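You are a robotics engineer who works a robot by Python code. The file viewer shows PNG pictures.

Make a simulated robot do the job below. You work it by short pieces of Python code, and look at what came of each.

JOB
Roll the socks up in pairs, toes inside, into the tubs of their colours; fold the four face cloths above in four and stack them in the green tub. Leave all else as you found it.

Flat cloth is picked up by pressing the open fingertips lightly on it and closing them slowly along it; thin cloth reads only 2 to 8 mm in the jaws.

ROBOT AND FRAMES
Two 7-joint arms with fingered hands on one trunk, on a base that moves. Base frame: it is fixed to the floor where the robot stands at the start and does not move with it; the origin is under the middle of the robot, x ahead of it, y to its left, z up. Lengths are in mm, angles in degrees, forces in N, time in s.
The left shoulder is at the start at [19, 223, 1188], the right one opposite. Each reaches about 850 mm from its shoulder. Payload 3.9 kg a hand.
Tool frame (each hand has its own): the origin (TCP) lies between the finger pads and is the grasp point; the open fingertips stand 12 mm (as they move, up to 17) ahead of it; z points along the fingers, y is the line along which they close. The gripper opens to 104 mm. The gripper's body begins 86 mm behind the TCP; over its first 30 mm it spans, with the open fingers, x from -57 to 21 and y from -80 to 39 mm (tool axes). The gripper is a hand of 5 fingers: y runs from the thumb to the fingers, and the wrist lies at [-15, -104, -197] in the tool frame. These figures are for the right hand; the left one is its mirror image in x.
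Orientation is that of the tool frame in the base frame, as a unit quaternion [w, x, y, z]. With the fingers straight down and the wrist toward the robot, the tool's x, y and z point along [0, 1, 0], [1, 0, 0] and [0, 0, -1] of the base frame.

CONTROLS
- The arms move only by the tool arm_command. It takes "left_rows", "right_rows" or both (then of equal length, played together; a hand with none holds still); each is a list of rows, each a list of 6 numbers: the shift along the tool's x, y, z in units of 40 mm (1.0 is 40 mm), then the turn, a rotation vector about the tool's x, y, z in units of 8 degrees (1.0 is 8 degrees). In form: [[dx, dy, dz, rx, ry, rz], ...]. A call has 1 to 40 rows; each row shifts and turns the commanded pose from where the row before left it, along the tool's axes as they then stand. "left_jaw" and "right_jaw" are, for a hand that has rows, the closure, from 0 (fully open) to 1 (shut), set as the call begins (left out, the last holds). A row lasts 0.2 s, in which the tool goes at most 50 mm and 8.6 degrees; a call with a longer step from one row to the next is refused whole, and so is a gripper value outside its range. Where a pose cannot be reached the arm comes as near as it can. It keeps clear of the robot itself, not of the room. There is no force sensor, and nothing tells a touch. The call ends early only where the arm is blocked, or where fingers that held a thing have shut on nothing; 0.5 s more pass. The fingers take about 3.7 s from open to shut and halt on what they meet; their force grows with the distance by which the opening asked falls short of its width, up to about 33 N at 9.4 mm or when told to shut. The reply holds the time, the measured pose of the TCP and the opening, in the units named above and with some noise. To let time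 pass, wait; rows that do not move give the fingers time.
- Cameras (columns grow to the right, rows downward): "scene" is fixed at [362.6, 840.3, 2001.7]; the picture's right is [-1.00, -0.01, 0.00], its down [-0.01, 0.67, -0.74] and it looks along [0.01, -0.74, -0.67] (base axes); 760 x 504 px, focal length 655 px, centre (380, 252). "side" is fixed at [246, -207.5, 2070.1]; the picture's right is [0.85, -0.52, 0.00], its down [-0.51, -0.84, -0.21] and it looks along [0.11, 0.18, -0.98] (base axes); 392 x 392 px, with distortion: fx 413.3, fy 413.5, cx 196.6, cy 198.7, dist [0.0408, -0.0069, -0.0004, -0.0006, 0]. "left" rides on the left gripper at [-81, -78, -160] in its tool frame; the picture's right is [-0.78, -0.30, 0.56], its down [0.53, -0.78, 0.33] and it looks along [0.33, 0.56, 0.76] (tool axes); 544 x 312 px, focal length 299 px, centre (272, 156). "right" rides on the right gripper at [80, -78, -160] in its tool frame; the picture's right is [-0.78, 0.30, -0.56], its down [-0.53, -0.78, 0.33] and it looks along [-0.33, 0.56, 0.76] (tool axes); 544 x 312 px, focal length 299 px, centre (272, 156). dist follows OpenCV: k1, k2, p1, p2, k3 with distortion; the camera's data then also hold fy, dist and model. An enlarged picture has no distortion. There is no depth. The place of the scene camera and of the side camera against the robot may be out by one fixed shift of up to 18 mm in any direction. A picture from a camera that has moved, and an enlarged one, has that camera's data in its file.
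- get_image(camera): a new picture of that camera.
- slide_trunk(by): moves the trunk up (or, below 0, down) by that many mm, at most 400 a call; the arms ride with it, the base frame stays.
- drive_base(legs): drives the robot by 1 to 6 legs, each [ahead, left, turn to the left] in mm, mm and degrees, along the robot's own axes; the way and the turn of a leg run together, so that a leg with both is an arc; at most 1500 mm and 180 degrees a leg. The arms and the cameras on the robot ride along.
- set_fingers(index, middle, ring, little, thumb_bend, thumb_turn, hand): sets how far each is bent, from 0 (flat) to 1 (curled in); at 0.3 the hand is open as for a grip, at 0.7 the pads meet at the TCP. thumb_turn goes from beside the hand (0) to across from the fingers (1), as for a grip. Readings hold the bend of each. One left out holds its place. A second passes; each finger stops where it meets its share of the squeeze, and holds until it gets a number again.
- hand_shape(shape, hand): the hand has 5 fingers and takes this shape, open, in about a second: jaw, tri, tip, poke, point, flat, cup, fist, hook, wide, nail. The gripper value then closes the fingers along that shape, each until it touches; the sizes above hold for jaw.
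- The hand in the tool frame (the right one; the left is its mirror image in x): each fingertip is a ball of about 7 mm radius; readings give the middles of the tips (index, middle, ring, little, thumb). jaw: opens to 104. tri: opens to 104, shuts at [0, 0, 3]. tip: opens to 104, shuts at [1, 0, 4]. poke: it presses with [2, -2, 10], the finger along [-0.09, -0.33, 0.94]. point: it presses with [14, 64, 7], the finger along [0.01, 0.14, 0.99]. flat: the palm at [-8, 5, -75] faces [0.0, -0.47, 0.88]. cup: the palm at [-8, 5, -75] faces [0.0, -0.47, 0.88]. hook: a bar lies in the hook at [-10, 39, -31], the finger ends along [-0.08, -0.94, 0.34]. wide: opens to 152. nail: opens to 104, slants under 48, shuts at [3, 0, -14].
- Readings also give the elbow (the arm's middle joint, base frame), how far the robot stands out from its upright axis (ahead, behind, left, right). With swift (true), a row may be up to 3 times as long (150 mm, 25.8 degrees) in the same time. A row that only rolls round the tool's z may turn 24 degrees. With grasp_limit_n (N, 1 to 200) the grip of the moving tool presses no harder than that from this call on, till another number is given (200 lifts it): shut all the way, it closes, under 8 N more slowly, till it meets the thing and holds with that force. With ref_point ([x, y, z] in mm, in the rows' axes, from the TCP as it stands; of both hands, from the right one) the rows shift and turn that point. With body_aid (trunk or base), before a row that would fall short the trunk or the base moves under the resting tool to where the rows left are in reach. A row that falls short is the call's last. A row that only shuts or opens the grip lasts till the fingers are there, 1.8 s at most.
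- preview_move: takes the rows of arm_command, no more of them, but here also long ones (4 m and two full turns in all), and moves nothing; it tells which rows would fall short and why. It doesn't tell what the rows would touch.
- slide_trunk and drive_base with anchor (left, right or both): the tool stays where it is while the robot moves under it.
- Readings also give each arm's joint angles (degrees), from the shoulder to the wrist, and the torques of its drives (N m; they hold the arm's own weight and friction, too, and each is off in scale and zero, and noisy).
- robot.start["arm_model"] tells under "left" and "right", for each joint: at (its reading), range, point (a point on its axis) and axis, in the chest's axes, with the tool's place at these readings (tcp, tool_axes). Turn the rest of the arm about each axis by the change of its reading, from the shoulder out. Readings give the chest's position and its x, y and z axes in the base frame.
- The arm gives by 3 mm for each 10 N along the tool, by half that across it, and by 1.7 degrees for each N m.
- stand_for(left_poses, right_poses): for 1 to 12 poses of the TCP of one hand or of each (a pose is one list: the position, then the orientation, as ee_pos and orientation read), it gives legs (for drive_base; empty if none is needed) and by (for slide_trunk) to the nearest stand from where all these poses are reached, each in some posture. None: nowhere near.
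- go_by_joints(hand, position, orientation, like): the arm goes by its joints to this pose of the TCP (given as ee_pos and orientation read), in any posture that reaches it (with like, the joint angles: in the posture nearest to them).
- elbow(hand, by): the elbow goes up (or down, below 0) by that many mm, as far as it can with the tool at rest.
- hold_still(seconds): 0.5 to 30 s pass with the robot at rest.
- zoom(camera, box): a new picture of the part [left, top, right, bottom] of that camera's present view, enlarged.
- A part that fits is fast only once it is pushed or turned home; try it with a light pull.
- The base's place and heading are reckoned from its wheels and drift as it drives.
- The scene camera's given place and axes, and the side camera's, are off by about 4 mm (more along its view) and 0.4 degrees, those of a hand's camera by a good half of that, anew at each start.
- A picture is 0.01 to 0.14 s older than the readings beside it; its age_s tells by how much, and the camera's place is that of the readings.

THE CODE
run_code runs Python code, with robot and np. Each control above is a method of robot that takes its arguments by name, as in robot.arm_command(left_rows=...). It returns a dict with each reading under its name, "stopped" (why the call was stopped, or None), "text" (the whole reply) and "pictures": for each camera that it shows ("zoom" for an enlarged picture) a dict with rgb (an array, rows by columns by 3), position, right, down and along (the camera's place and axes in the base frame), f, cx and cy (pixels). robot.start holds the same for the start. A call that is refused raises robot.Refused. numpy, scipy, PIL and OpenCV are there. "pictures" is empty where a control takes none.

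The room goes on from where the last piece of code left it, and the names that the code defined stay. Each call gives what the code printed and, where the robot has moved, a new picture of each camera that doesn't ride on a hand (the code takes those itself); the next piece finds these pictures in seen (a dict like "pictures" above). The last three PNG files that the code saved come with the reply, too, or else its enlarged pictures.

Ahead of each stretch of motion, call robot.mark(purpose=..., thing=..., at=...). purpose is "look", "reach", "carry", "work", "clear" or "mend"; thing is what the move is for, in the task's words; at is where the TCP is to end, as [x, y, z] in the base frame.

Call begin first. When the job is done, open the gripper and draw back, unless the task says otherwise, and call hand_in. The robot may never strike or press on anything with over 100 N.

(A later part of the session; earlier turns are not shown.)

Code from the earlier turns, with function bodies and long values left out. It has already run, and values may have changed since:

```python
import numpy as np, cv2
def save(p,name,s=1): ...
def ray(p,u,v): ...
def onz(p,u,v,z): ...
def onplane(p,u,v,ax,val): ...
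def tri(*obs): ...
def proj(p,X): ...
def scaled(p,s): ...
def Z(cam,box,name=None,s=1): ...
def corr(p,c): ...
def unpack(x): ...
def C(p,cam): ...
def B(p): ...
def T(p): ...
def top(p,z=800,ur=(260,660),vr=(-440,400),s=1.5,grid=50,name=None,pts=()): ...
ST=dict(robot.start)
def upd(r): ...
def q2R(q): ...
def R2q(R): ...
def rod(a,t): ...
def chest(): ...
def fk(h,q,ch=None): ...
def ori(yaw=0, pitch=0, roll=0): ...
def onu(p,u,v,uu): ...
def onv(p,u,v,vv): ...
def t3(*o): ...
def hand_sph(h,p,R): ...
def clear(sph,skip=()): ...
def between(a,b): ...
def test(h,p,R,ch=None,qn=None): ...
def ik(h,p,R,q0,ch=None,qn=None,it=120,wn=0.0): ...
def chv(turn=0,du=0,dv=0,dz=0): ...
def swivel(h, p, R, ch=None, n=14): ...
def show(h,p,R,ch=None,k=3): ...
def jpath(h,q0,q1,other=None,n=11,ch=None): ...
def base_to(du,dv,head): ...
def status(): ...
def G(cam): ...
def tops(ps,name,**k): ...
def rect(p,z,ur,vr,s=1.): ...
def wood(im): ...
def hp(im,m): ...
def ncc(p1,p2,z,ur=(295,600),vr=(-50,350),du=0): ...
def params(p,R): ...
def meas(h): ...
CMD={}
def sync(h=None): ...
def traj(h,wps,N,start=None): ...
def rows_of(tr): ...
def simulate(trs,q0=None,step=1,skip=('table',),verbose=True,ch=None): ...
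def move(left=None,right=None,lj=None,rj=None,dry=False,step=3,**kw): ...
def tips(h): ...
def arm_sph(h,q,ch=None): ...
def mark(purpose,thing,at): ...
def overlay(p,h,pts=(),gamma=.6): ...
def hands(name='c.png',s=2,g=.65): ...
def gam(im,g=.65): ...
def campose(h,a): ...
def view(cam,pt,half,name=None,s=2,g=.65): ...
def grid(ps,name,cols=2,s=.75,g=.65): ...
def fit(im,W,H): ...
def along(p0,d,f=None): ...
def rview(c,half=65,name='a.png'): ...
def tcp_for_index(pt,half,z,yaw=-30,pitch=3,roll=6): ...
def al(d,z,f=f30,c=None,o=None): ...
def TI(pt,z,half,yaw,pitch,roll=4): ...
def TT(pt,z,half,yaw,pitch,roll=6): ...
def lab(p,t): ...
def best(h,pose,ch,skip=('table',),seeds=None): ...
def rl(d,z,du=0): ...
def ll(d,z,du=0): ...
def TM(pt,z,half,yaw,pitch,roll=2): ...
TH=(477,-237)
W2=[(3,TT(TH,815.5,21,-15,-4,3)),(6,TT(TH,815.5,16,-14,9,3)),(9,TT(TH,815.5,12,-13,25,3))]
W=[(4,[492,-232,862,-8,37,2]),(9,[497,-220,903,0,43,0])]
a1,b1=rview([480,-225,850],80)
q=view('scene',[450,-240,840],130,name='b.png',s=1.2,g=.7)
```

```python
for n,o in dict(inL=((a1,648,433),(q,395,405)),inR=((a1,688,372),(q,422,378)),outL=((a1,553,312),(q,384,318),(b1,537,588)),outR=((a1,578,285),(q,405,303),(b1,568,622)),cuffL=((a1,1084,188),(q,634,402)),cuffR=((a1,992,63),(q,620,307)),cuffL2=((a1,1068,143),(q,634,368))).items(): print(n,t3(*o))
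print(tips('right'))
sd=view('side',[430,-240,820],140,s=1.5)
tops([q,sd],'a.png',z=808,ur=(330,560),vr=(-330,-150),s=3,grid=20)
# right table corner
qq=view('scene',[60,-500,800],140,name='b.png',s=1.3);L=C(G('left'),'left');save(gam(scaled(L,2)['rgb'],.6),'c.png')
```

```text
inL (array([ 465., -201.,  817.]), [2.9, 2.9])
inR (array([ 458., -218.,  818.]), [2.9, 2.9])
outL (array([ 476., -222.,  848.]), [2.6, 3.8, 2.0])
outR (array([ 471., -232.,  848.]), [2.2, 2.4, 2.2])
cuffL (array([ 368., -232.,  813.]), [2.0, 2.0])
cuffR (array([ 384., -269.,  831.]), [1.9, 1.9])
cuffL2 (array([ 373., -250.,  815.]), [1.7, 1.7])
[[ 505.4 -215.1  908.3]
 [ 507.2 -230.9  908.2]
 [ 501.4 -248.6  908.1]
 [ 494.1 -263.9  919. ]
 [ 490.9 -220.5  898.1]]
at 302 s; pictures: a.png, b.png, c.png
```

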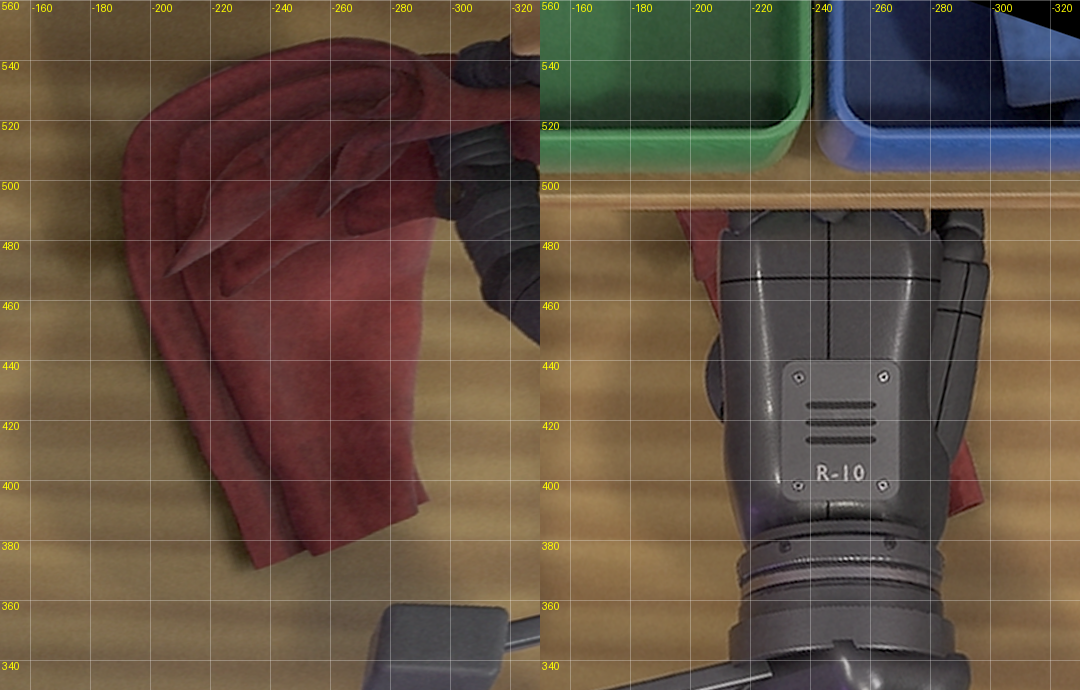

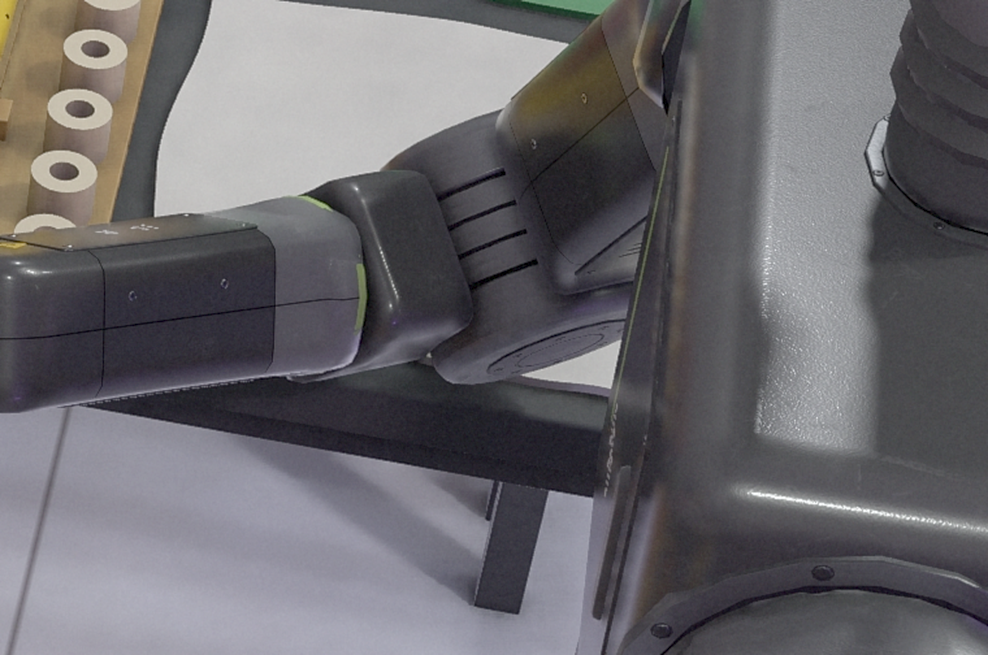

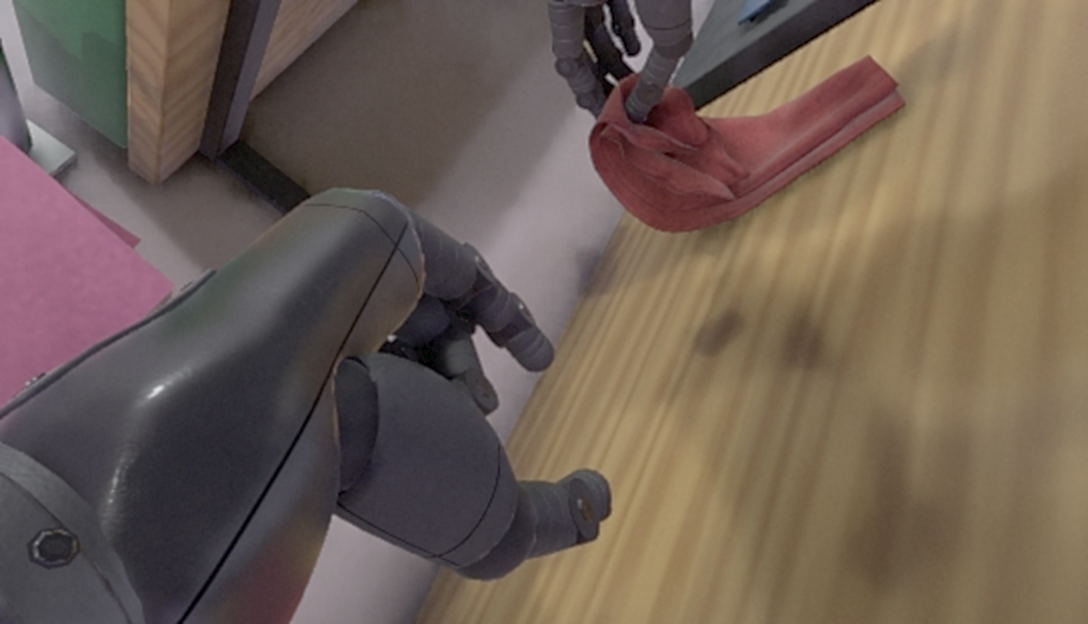

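```python
def edge(p,pa,pb,p2,px):
    o,d1=ray(p,*pa);_,d2=ray(p,*pb);n=np.cross(d1,d2);o2,d=ray(p2,*px);t=((o-o2)@n)/(d@n);return T(o2+t*d).round()
print(edge(a1,(525,152),(790,3),qq,(560,418)),edge(a1,(558,200),(893,2),qq,(560,490)))
d=np.array([-0.945,-0.326]);p0=np.array([497,-220])
W=[(5,[*(p0+d*45),907,8,54,0]),(9,[*(p0+d*72),885,13,54,0]),(13,[*(p0+d*98),856,16,50,0])]
trs=move(right=W,dry=True,step=2)
```

```text
[  26. -508.  750.] [  26. -417.  792.]
max step 12.8 3.8
 0 r [ 14  30 -35 116 -29 -51  60] e0 [(23, 'rtable', 'elb'), (88, 'shelf', 'kn')] | (121, 'fm', 'cam')
 2 r [ 10  32 -34 117 -35 -45  64] e0 [(22, 'rtable', 'elb'), (89, 'shelf', 'kn')] | (141, 'fm', 'cam')
 4 r [  2  34 -29 118 -46 -34  73] e0 [(23, 'rtable', 'elb'), (92, 'shelf', 'lit')] | (179, 'fm', 'cam')
 6 r [ -2  36 -26 120 -50 -29  77] e0 [(30, 'rtable', 'elb'), (94, 'shelf', 'lit')] | (199, 'fm', 'kn')
 8 r [ -7  36 -23 119 -54 -23  82] e0 [(37, 'rtable', 'elb'), (107, 'shelf', 'lit')] | (206, 'fm', 'kn')
10 r [-11  35 -20 118 -58 -17  85] e0 [(40, 'rtable', 'fore'), (124, 'shelf', 'lit')] | (213, 'fm', 'fm')
12 r [-13  37 -19 118 -58 -16  86] e0 [(48, 'rtable', 'fore'), (142, 'shelf', 'lit')] | (219, 'fm', 'fm')
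13 r [-14  38 -19 118 -57 -16  86] e0 [(50, 'rtable', 'fore'), (146, 'shelf', 'lit')] | (220, 'fm', 'fm')
every row is in reach
right fingertips at the last pose, as now bent (base frame): [[332.0, -344.0, 862.0], [334.0, -361.0, 863.0], [328.0, -378.0, 862.0], [321.0, -393.0, 871.0], [319.0, -349.0, 850.0]]
at 302 s; pictures: scene, side
```

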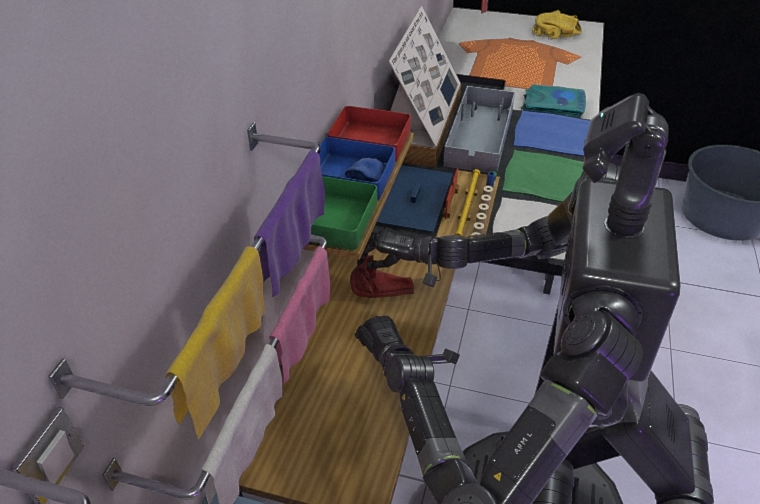

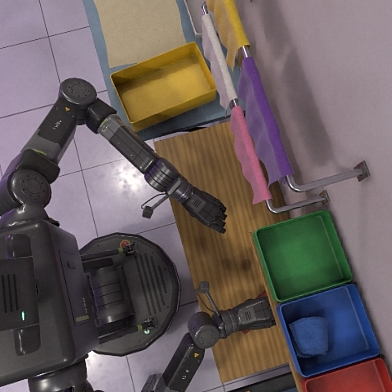

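```python
move(right=W[:2])
a1,b1=rview([450,-235,845],70)
q=view('scene',[450,-240,840],110,name='b.png',s=1.2,g=.7)
```

```text
right at [ 4.292e+02 -2.435e+02  8.860e+02  1.330e+01  5.420e+01 -3.000e-01] off [ 0.2 -0.   1.   0.3  0.2 -0.3] gap 10.6 elb [ -42. -465.  917.]
at 305 s; pictures: scene, side, a.png, b.png
```

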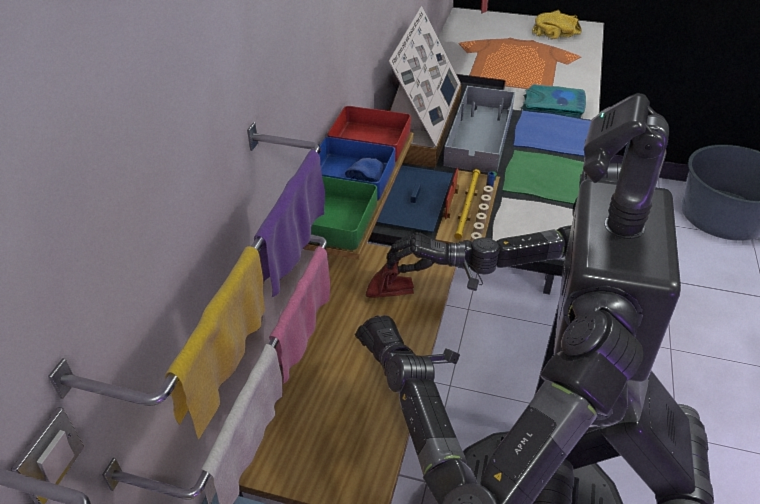

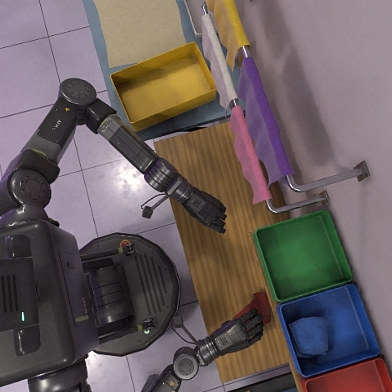

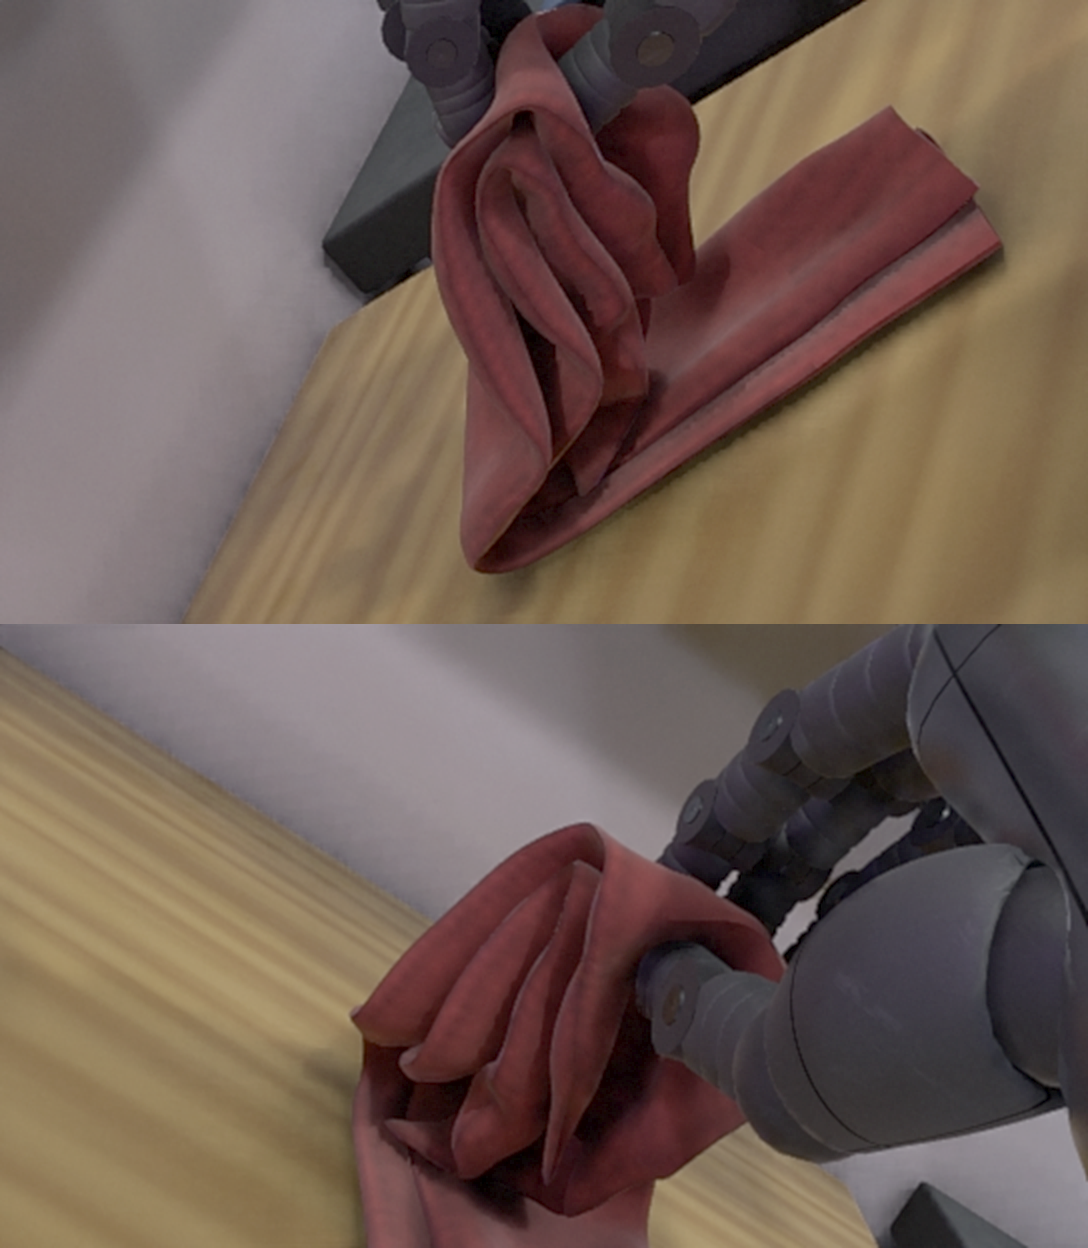

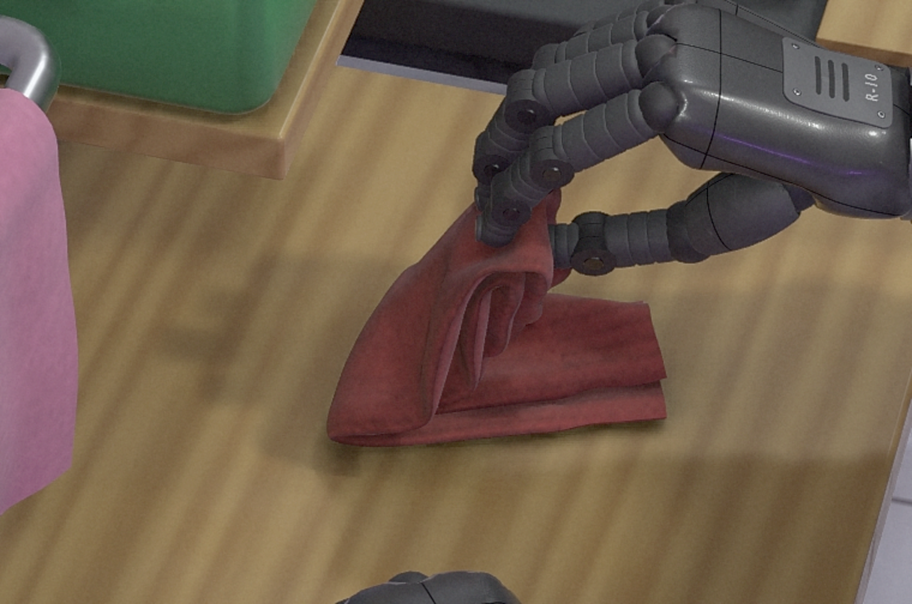

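```python
W=[(3,[*(p0+d*88),869,15,53,0]),(6,[*(p0+d*98),853,17,50,0])]
move(right=W)
a1,b1=rview([435,-240,830],65)
q=view('scene',[440,-240,830],100,name='b.png',s=1.2,g=.7)
```

```text
right at [ 4.043e+02 -2.524e+02  8.539e+02  1.710e+01  5.000e+01 -2.000e-01] off [-0.1 -0.4  0.9  0.1 -0.  -0.2] gap 10.6 elb [ -63. -477.  929.]
at 307 s; pictures: scene, side, a.png, b.png
```

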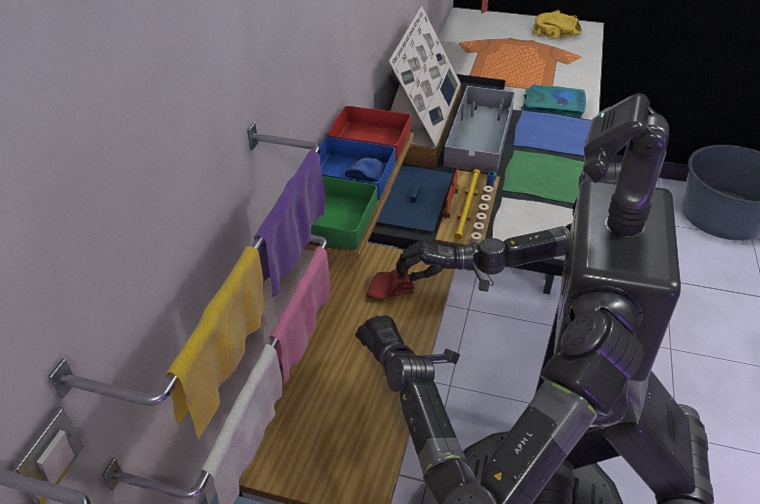

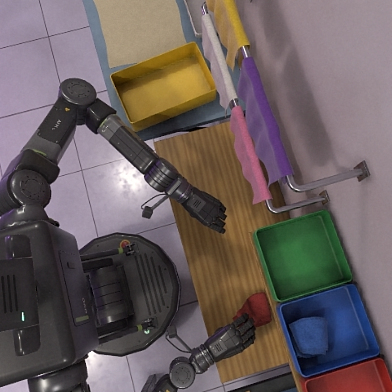

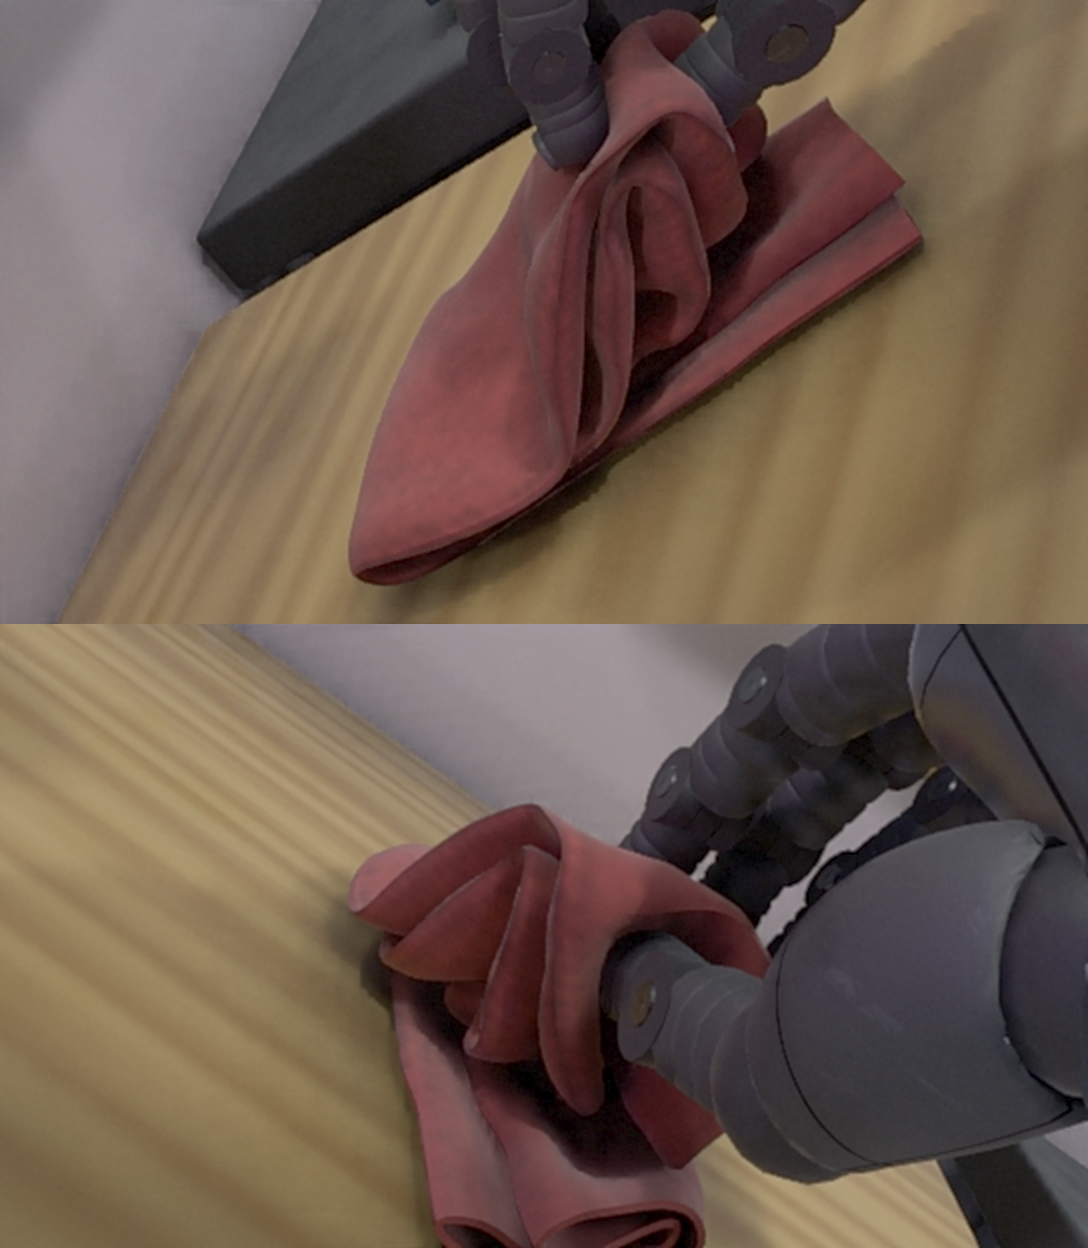

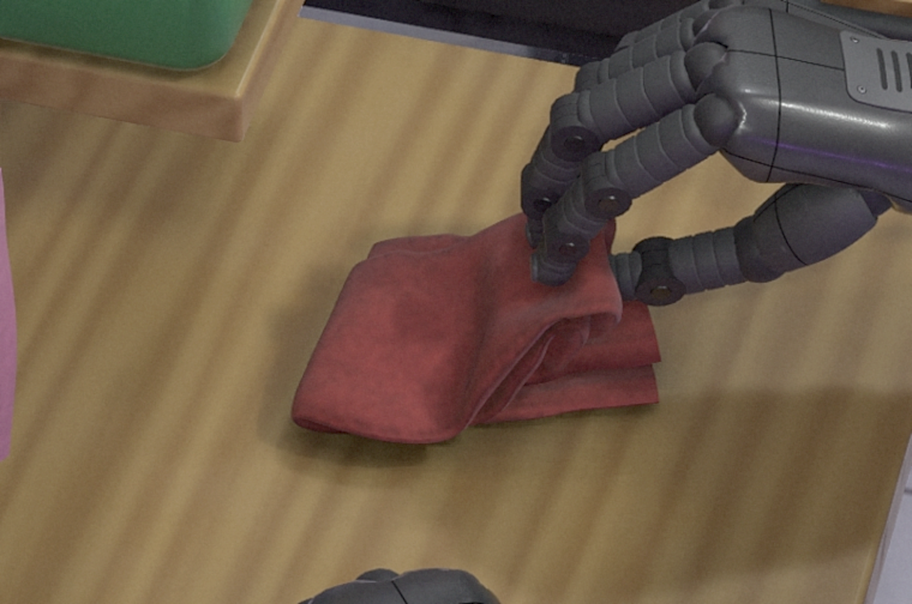

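```python
W=[(2,[*(p0+d*102),845,18,50,0]),(8,[*(p0+d*62),847,17,50,0])]
move(right=W)
a1,b1=rview([460,-232,830],65)
q=view('scene',[450,-240,830],100,name='b.png',s=1.2,g=.7)
```

```text
right at [ 4.386e+02 -2.405e+02  8.482e+02  1.730e+01  5.000e+01 -4.000e-01] off [ 0.2 -0.3  1.2  0.3  0.  -0.4] gap 10.6 elb [ -25. -472.  921.]
at 309 s; pictures: scene, side, a.png, b.png
```

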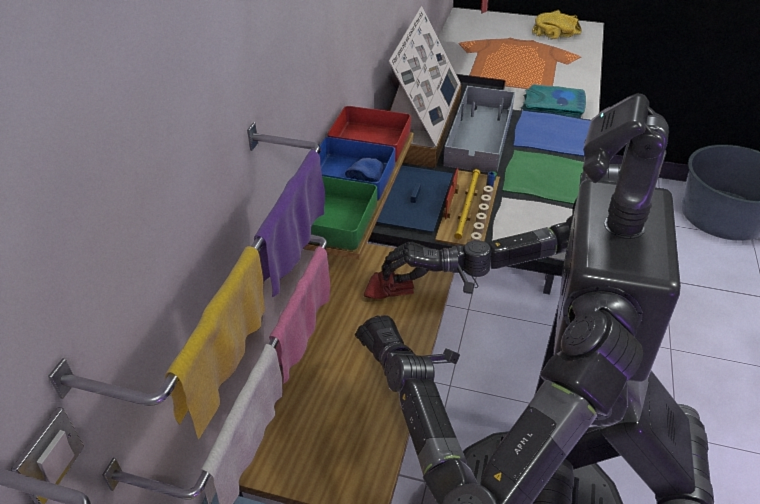

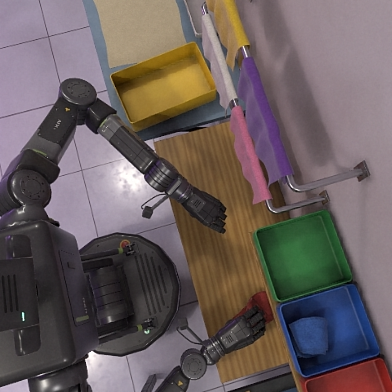

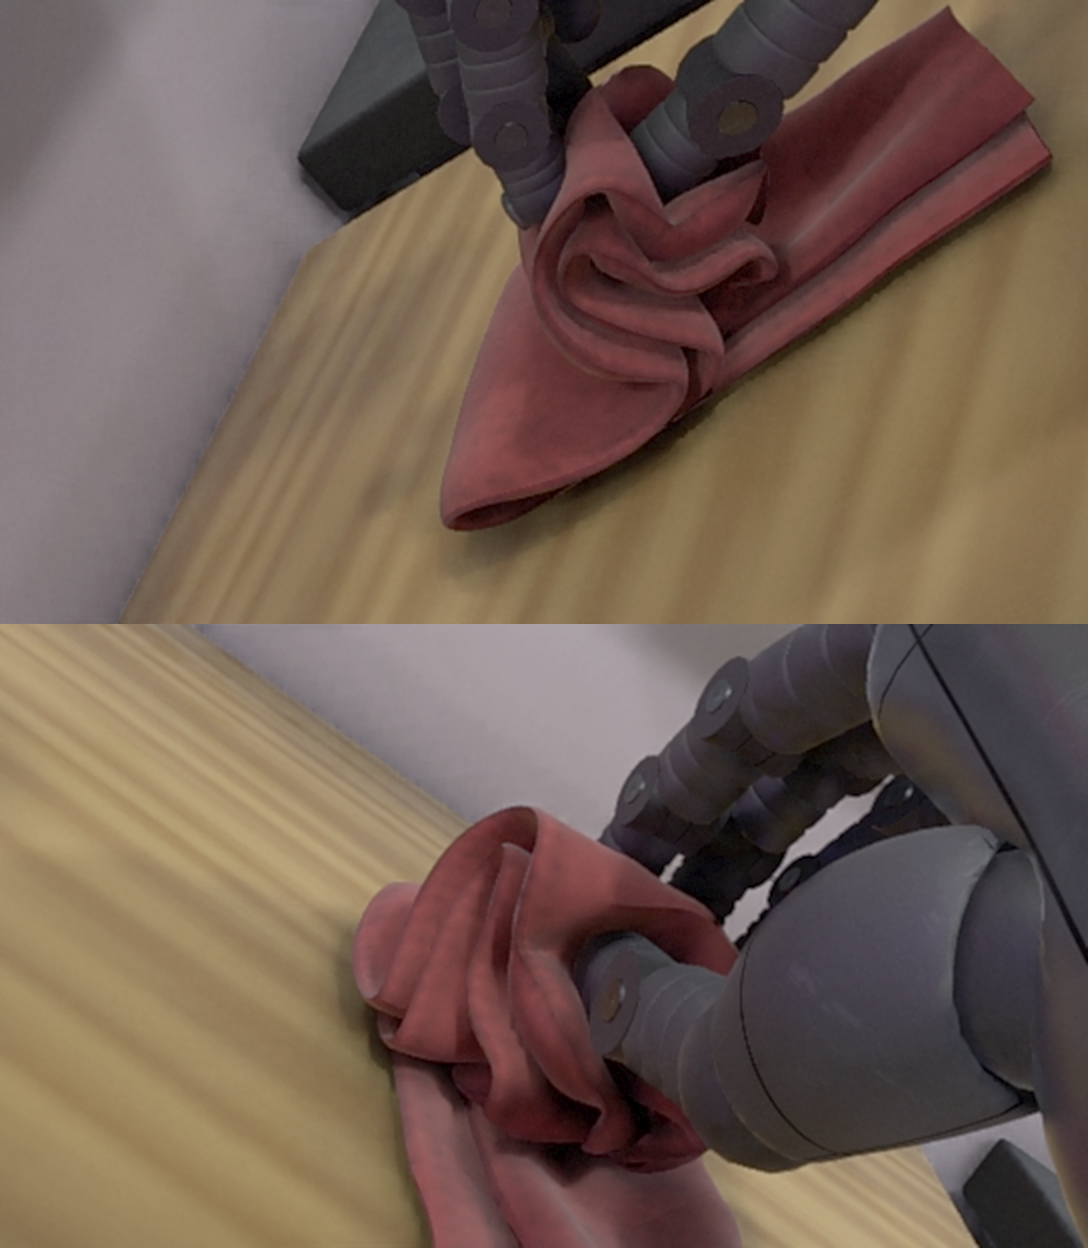

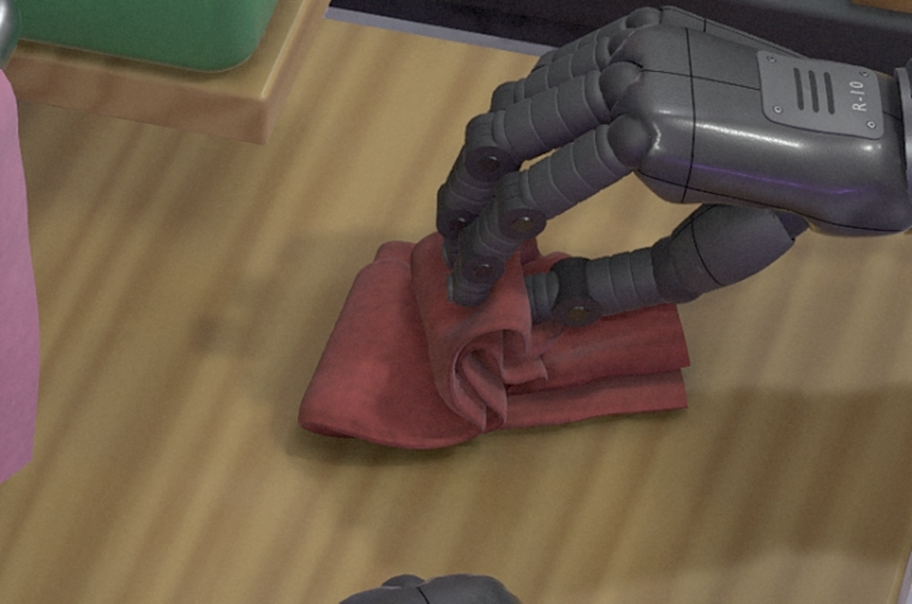

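```python
W=[(5,[*(p0+d*44),846,16,30,1])]
mark('mend','red socks',W[-1][1])
move(right=W)
c=np.array(CMD['right'])
W=[(3,[c[0]+3,c[1]+1,849,16,22,2]),(7,[c[0]+2,c[1]+1,866,16,14,2]),(10,[c[0]-8,c[1]-2,882,16,14,2])]
move(right=W,rj=0.66)
a1,b1=rview([445,-235,825],65)
q=view('scene',[445,-240,825],90,name='b.png',s=1.2,g=.7)
```

```text
right at [ 4.557e+02 -2.353e+02  8.469e+02  1.610e+01  3.000e+01  8.000e-01] off [ 0.3 -0.9  0.9  0.1  0.  -0.2] gap 10.6 elb [  79. -530.  995.]
right at [ 447.9 -236.6  882.6   16.5   14.2    1.9] off [ 0.5 -0.3  0.6  0.5  0.2 -0.1] gap 35.8 elb [ 127. -541. 1044.]
at 313 s; pictures: scene, side, a.png, b.png
```

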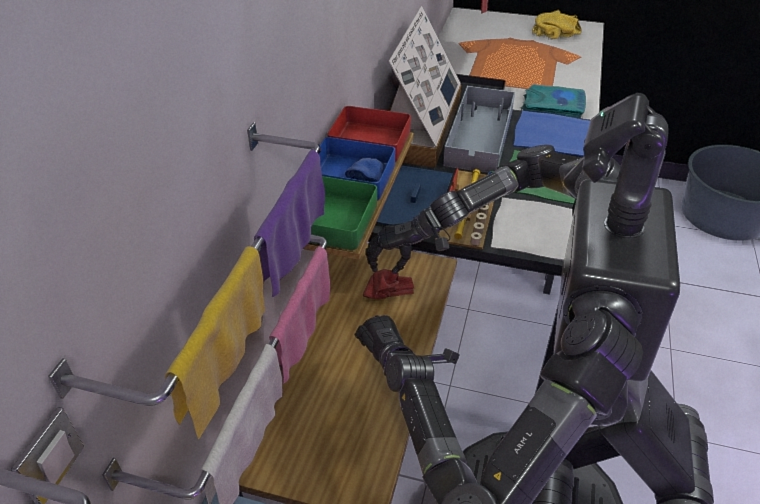

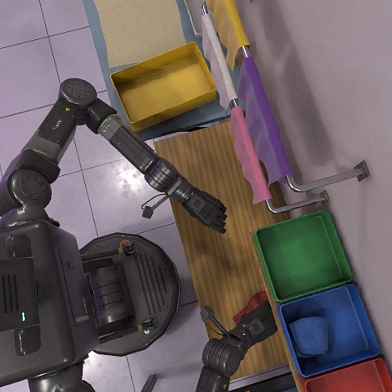

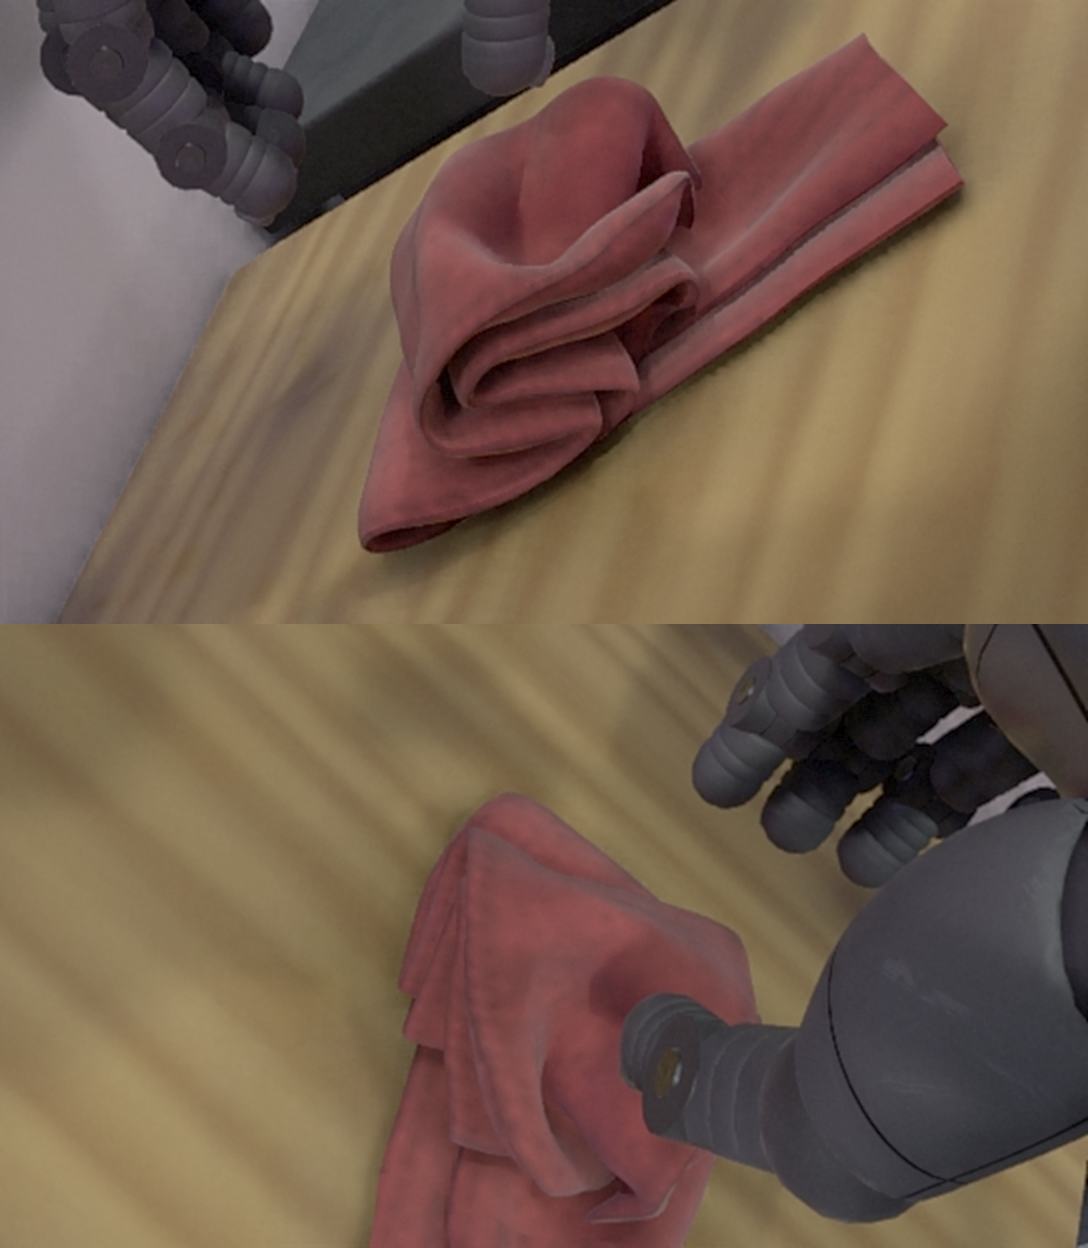

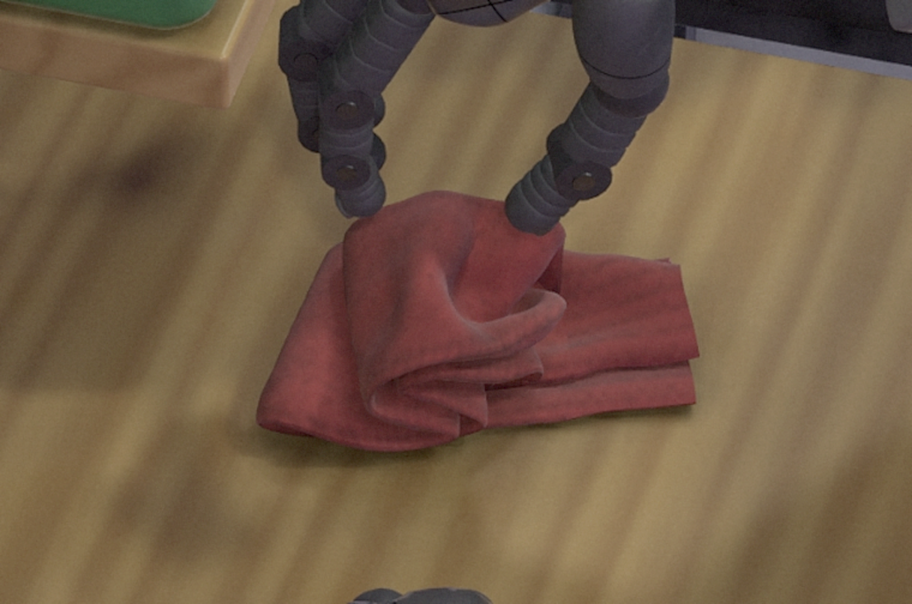

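```python
q2=view('scene',[440,-240,830],50,s=1.4);a2=view('left',[430,-235,830],40);b2=view('right',[425,-240,830],55)
grid([a2,q2,b2],'a.png',cols=2,s=.85,g=.55)
for n,o in dict(outNoseL=((a1,688,178),(q,563,300),(b1,555,571)),inNoseL=((a1,696,280),(q,542,370),(b1,453,517)),Z2=((a1,638,388),(q,486,427),(b1,403,412)),Z1=((a1,600,400),(q,460,416),(b1,400,366)),P1L=((a1,420,420),(q,368,408),(b1,472,205)),far=((a1,360,535),(q,257,420),(b1,510,170)),outNoseR=((a1,610,78),(q,562,235)),hornR=((a1,698,188),(b1,588,596))).items(): print(n,t3(*o))
```

```text
outNoseL (array([ 416., -256.,  825.]), [2.5, 3.8, 1.8])
inNoseL (array([ 417., -236.,  814.]), [2.7, 3.6, 1.5])
Z2 (array([ 429., -216.,  807.]), [3.4, 4.4, 1.4])
Z1 (array([ 434., -210.,  813.]), [2.7, 2.9, 1.0])
P1L (array([ 459., -196.,  831.]), [5.2, 7.2, 2.7])
far (array([ 493., -199.,  810.]), [4.4, 4.8, 0.8])
outNoseR (array([ 413., -246.,  857.]), [2.2, 2.2])
hornR (array([ 421., -268.,  818.]), [0.9, 0.9])
at 313 s; pictures: a.png
```

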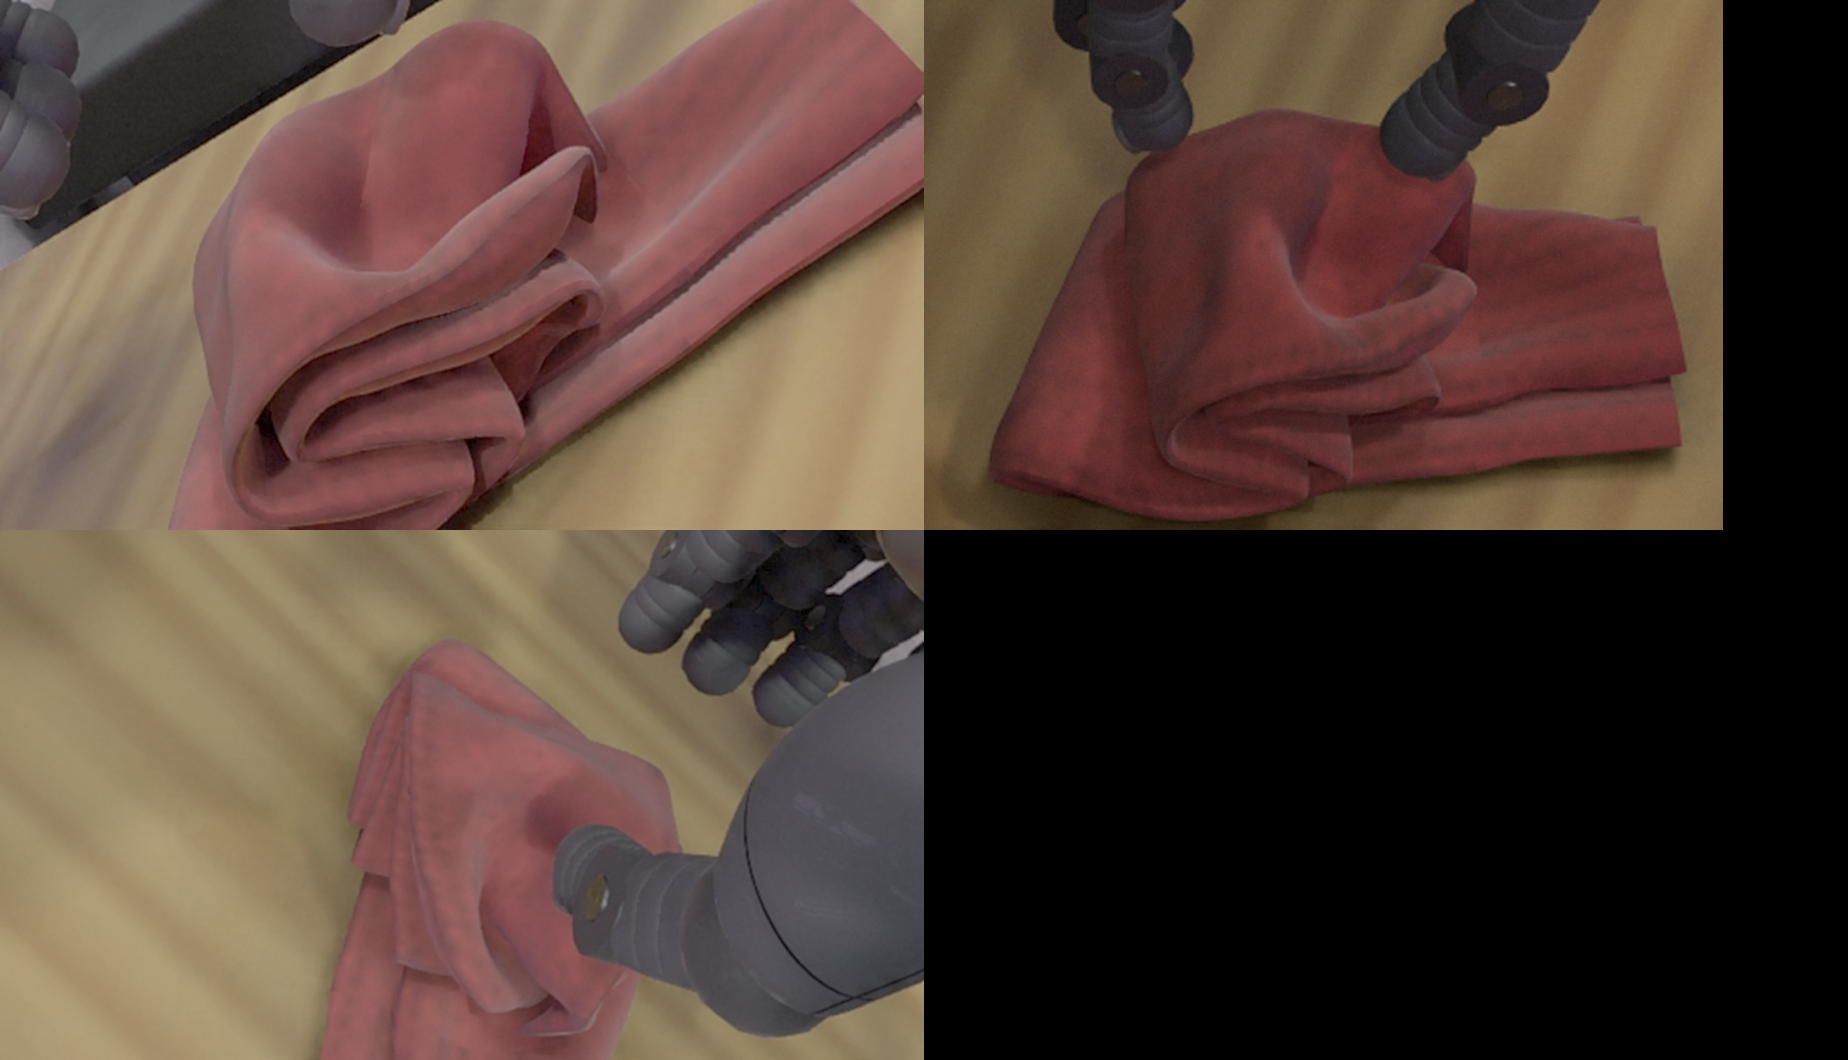

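```python
tops([q2,b2,a2],'a.png',z=828,ur=(380,510),vr=(-300,-180),s=4.8,grid=10)
for n,o in dict(outNoseL=((q,563,300),(b1,555,571)),inNoseL=((q,542,370),(b1,453,517)),Z2=((q,486,427),(b1,403,412)),dent=((q2,1290*0+ (1290-924)/.85*(q2['rgb'].shape[0]/624),270/.85*(q2['rgb'].shape[0]/624)),(b1,545,440))).items(): print(n,t3(*o))
# where does the left camera see the right fingertips?
tp=np.array(ST['right_ee_pos'])+np.array(ST['right_fingertips'])@q2R(ST['right_orientation']).T
print(proj(a1,tp).round(),proj(q,tp).round())
```

```text
outNoseL (array([ 419., -259.,  817.]), [1.3, 1.3])
inNoseL (array([ 419., -239.,  806.]), [0.6, 0.6])
Z2 (array([ 431., -218.,  800.]), [1.3, 1.3])
dent (array([ 446., -246.,  817.]), [6.1, 6.1])
[[255. 199.]
 [263. 166.]
 [266. 115.]
 [241.  47.]
 [499.  71.]] [[358. 179.]
 [355. 141.]
 [359.  92.]
 [362.  31.]
 [527. 193.]]
at 313 s; pictures: a.png
```

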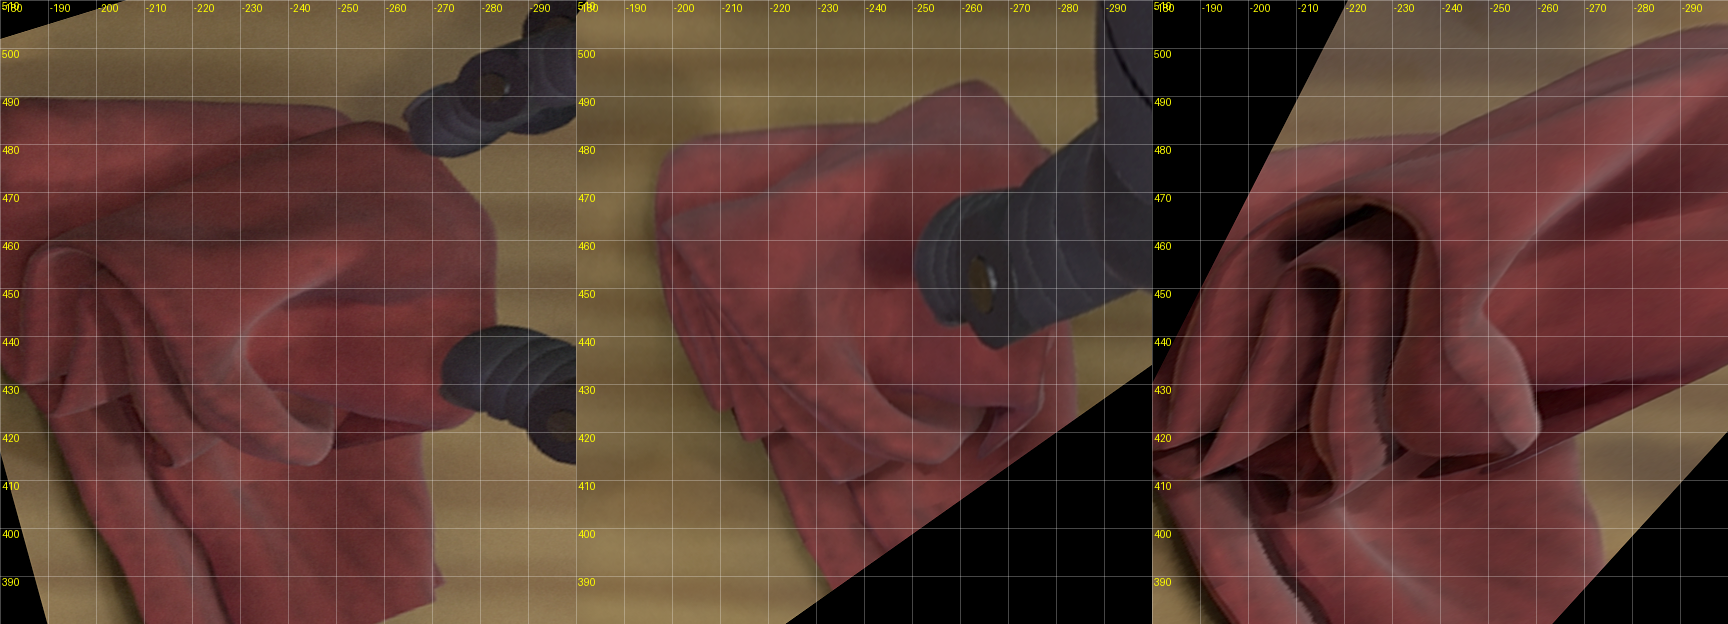

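```python
P1=TT((403,-263),823.5,25,20,12,2);print(np.round(P1,1))
W=[(3,[430,-253,866,19,13,2]),(8,P1)]
_=move(right=W,dry=True,step=4)
mark('work','red socks',P1)
move(right=W)
a0,b0=rview([430,-245,825],50,name='b.png')
W=[(9,TT((428,-254),828,9.5,20,16,2)),(10,TT((428,-254),828,9.5,20,16,2))]
move(right=W,rj=1,grasp_limit_n=5)
print(tips('right'))
a1,b1=rview([435,-245,825],50)
```

```text
[ 425.4 -255.   831.8   20.    12.     2. ]
max step 12.9 1.4
 0 r [ 43  55 -59 119  26 -54  52] e0 [(66, 'shelf', 'heel'), (85, 'tubs', 'heel')] | (191, 'fm', 'cam')
 4 r [ 40  60 -60 119  27 -47  49] e0 [(92, 'shelf', 'heel'), (111, 'tubs', 'heel')] | (212, 'fm', 'kn')
 8 r [ 37  59 -61 117  25 -44  49] e0 [(113, 'shelf', 'heel'), (132, 'tubs', 'flange')] | (214, 'fm', 'cam')
every row is in reach
right fingertips at the last pose, as now bent (base frame): [[367.0, -350.0, 834.0], [369.0, -367.0, 834.0], [370.0, -384.0, 837.0], [370.0, -398.0, 849.0], [318.0, -360.0, 824.0]]
right at [ 425.3 -255.   832.9   19.9   12.3    2. ] off [-0.1 -0.1  1.1 -0.1  0.3  0. ] gap 35.8 elb [ 101. -553. 1044.]
right at [ 435.8 -251.4  835.    20.    16.1    1.9] off [-0.  -0.1  1.3  0.   0.1 -0.1] gap 0.0 elb [ 101. -551. 1040.]
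[[ 437.6 -244.6  833.4]
 [ 444.8 -258.7  831.1]
 [ 446.  -276.7  834.2]
 [ 449.7 -290.9  846.5]
 [ 428.  -253.6  828.5]]
at 318 s; pictures: scene, side, b.png, a.png
```

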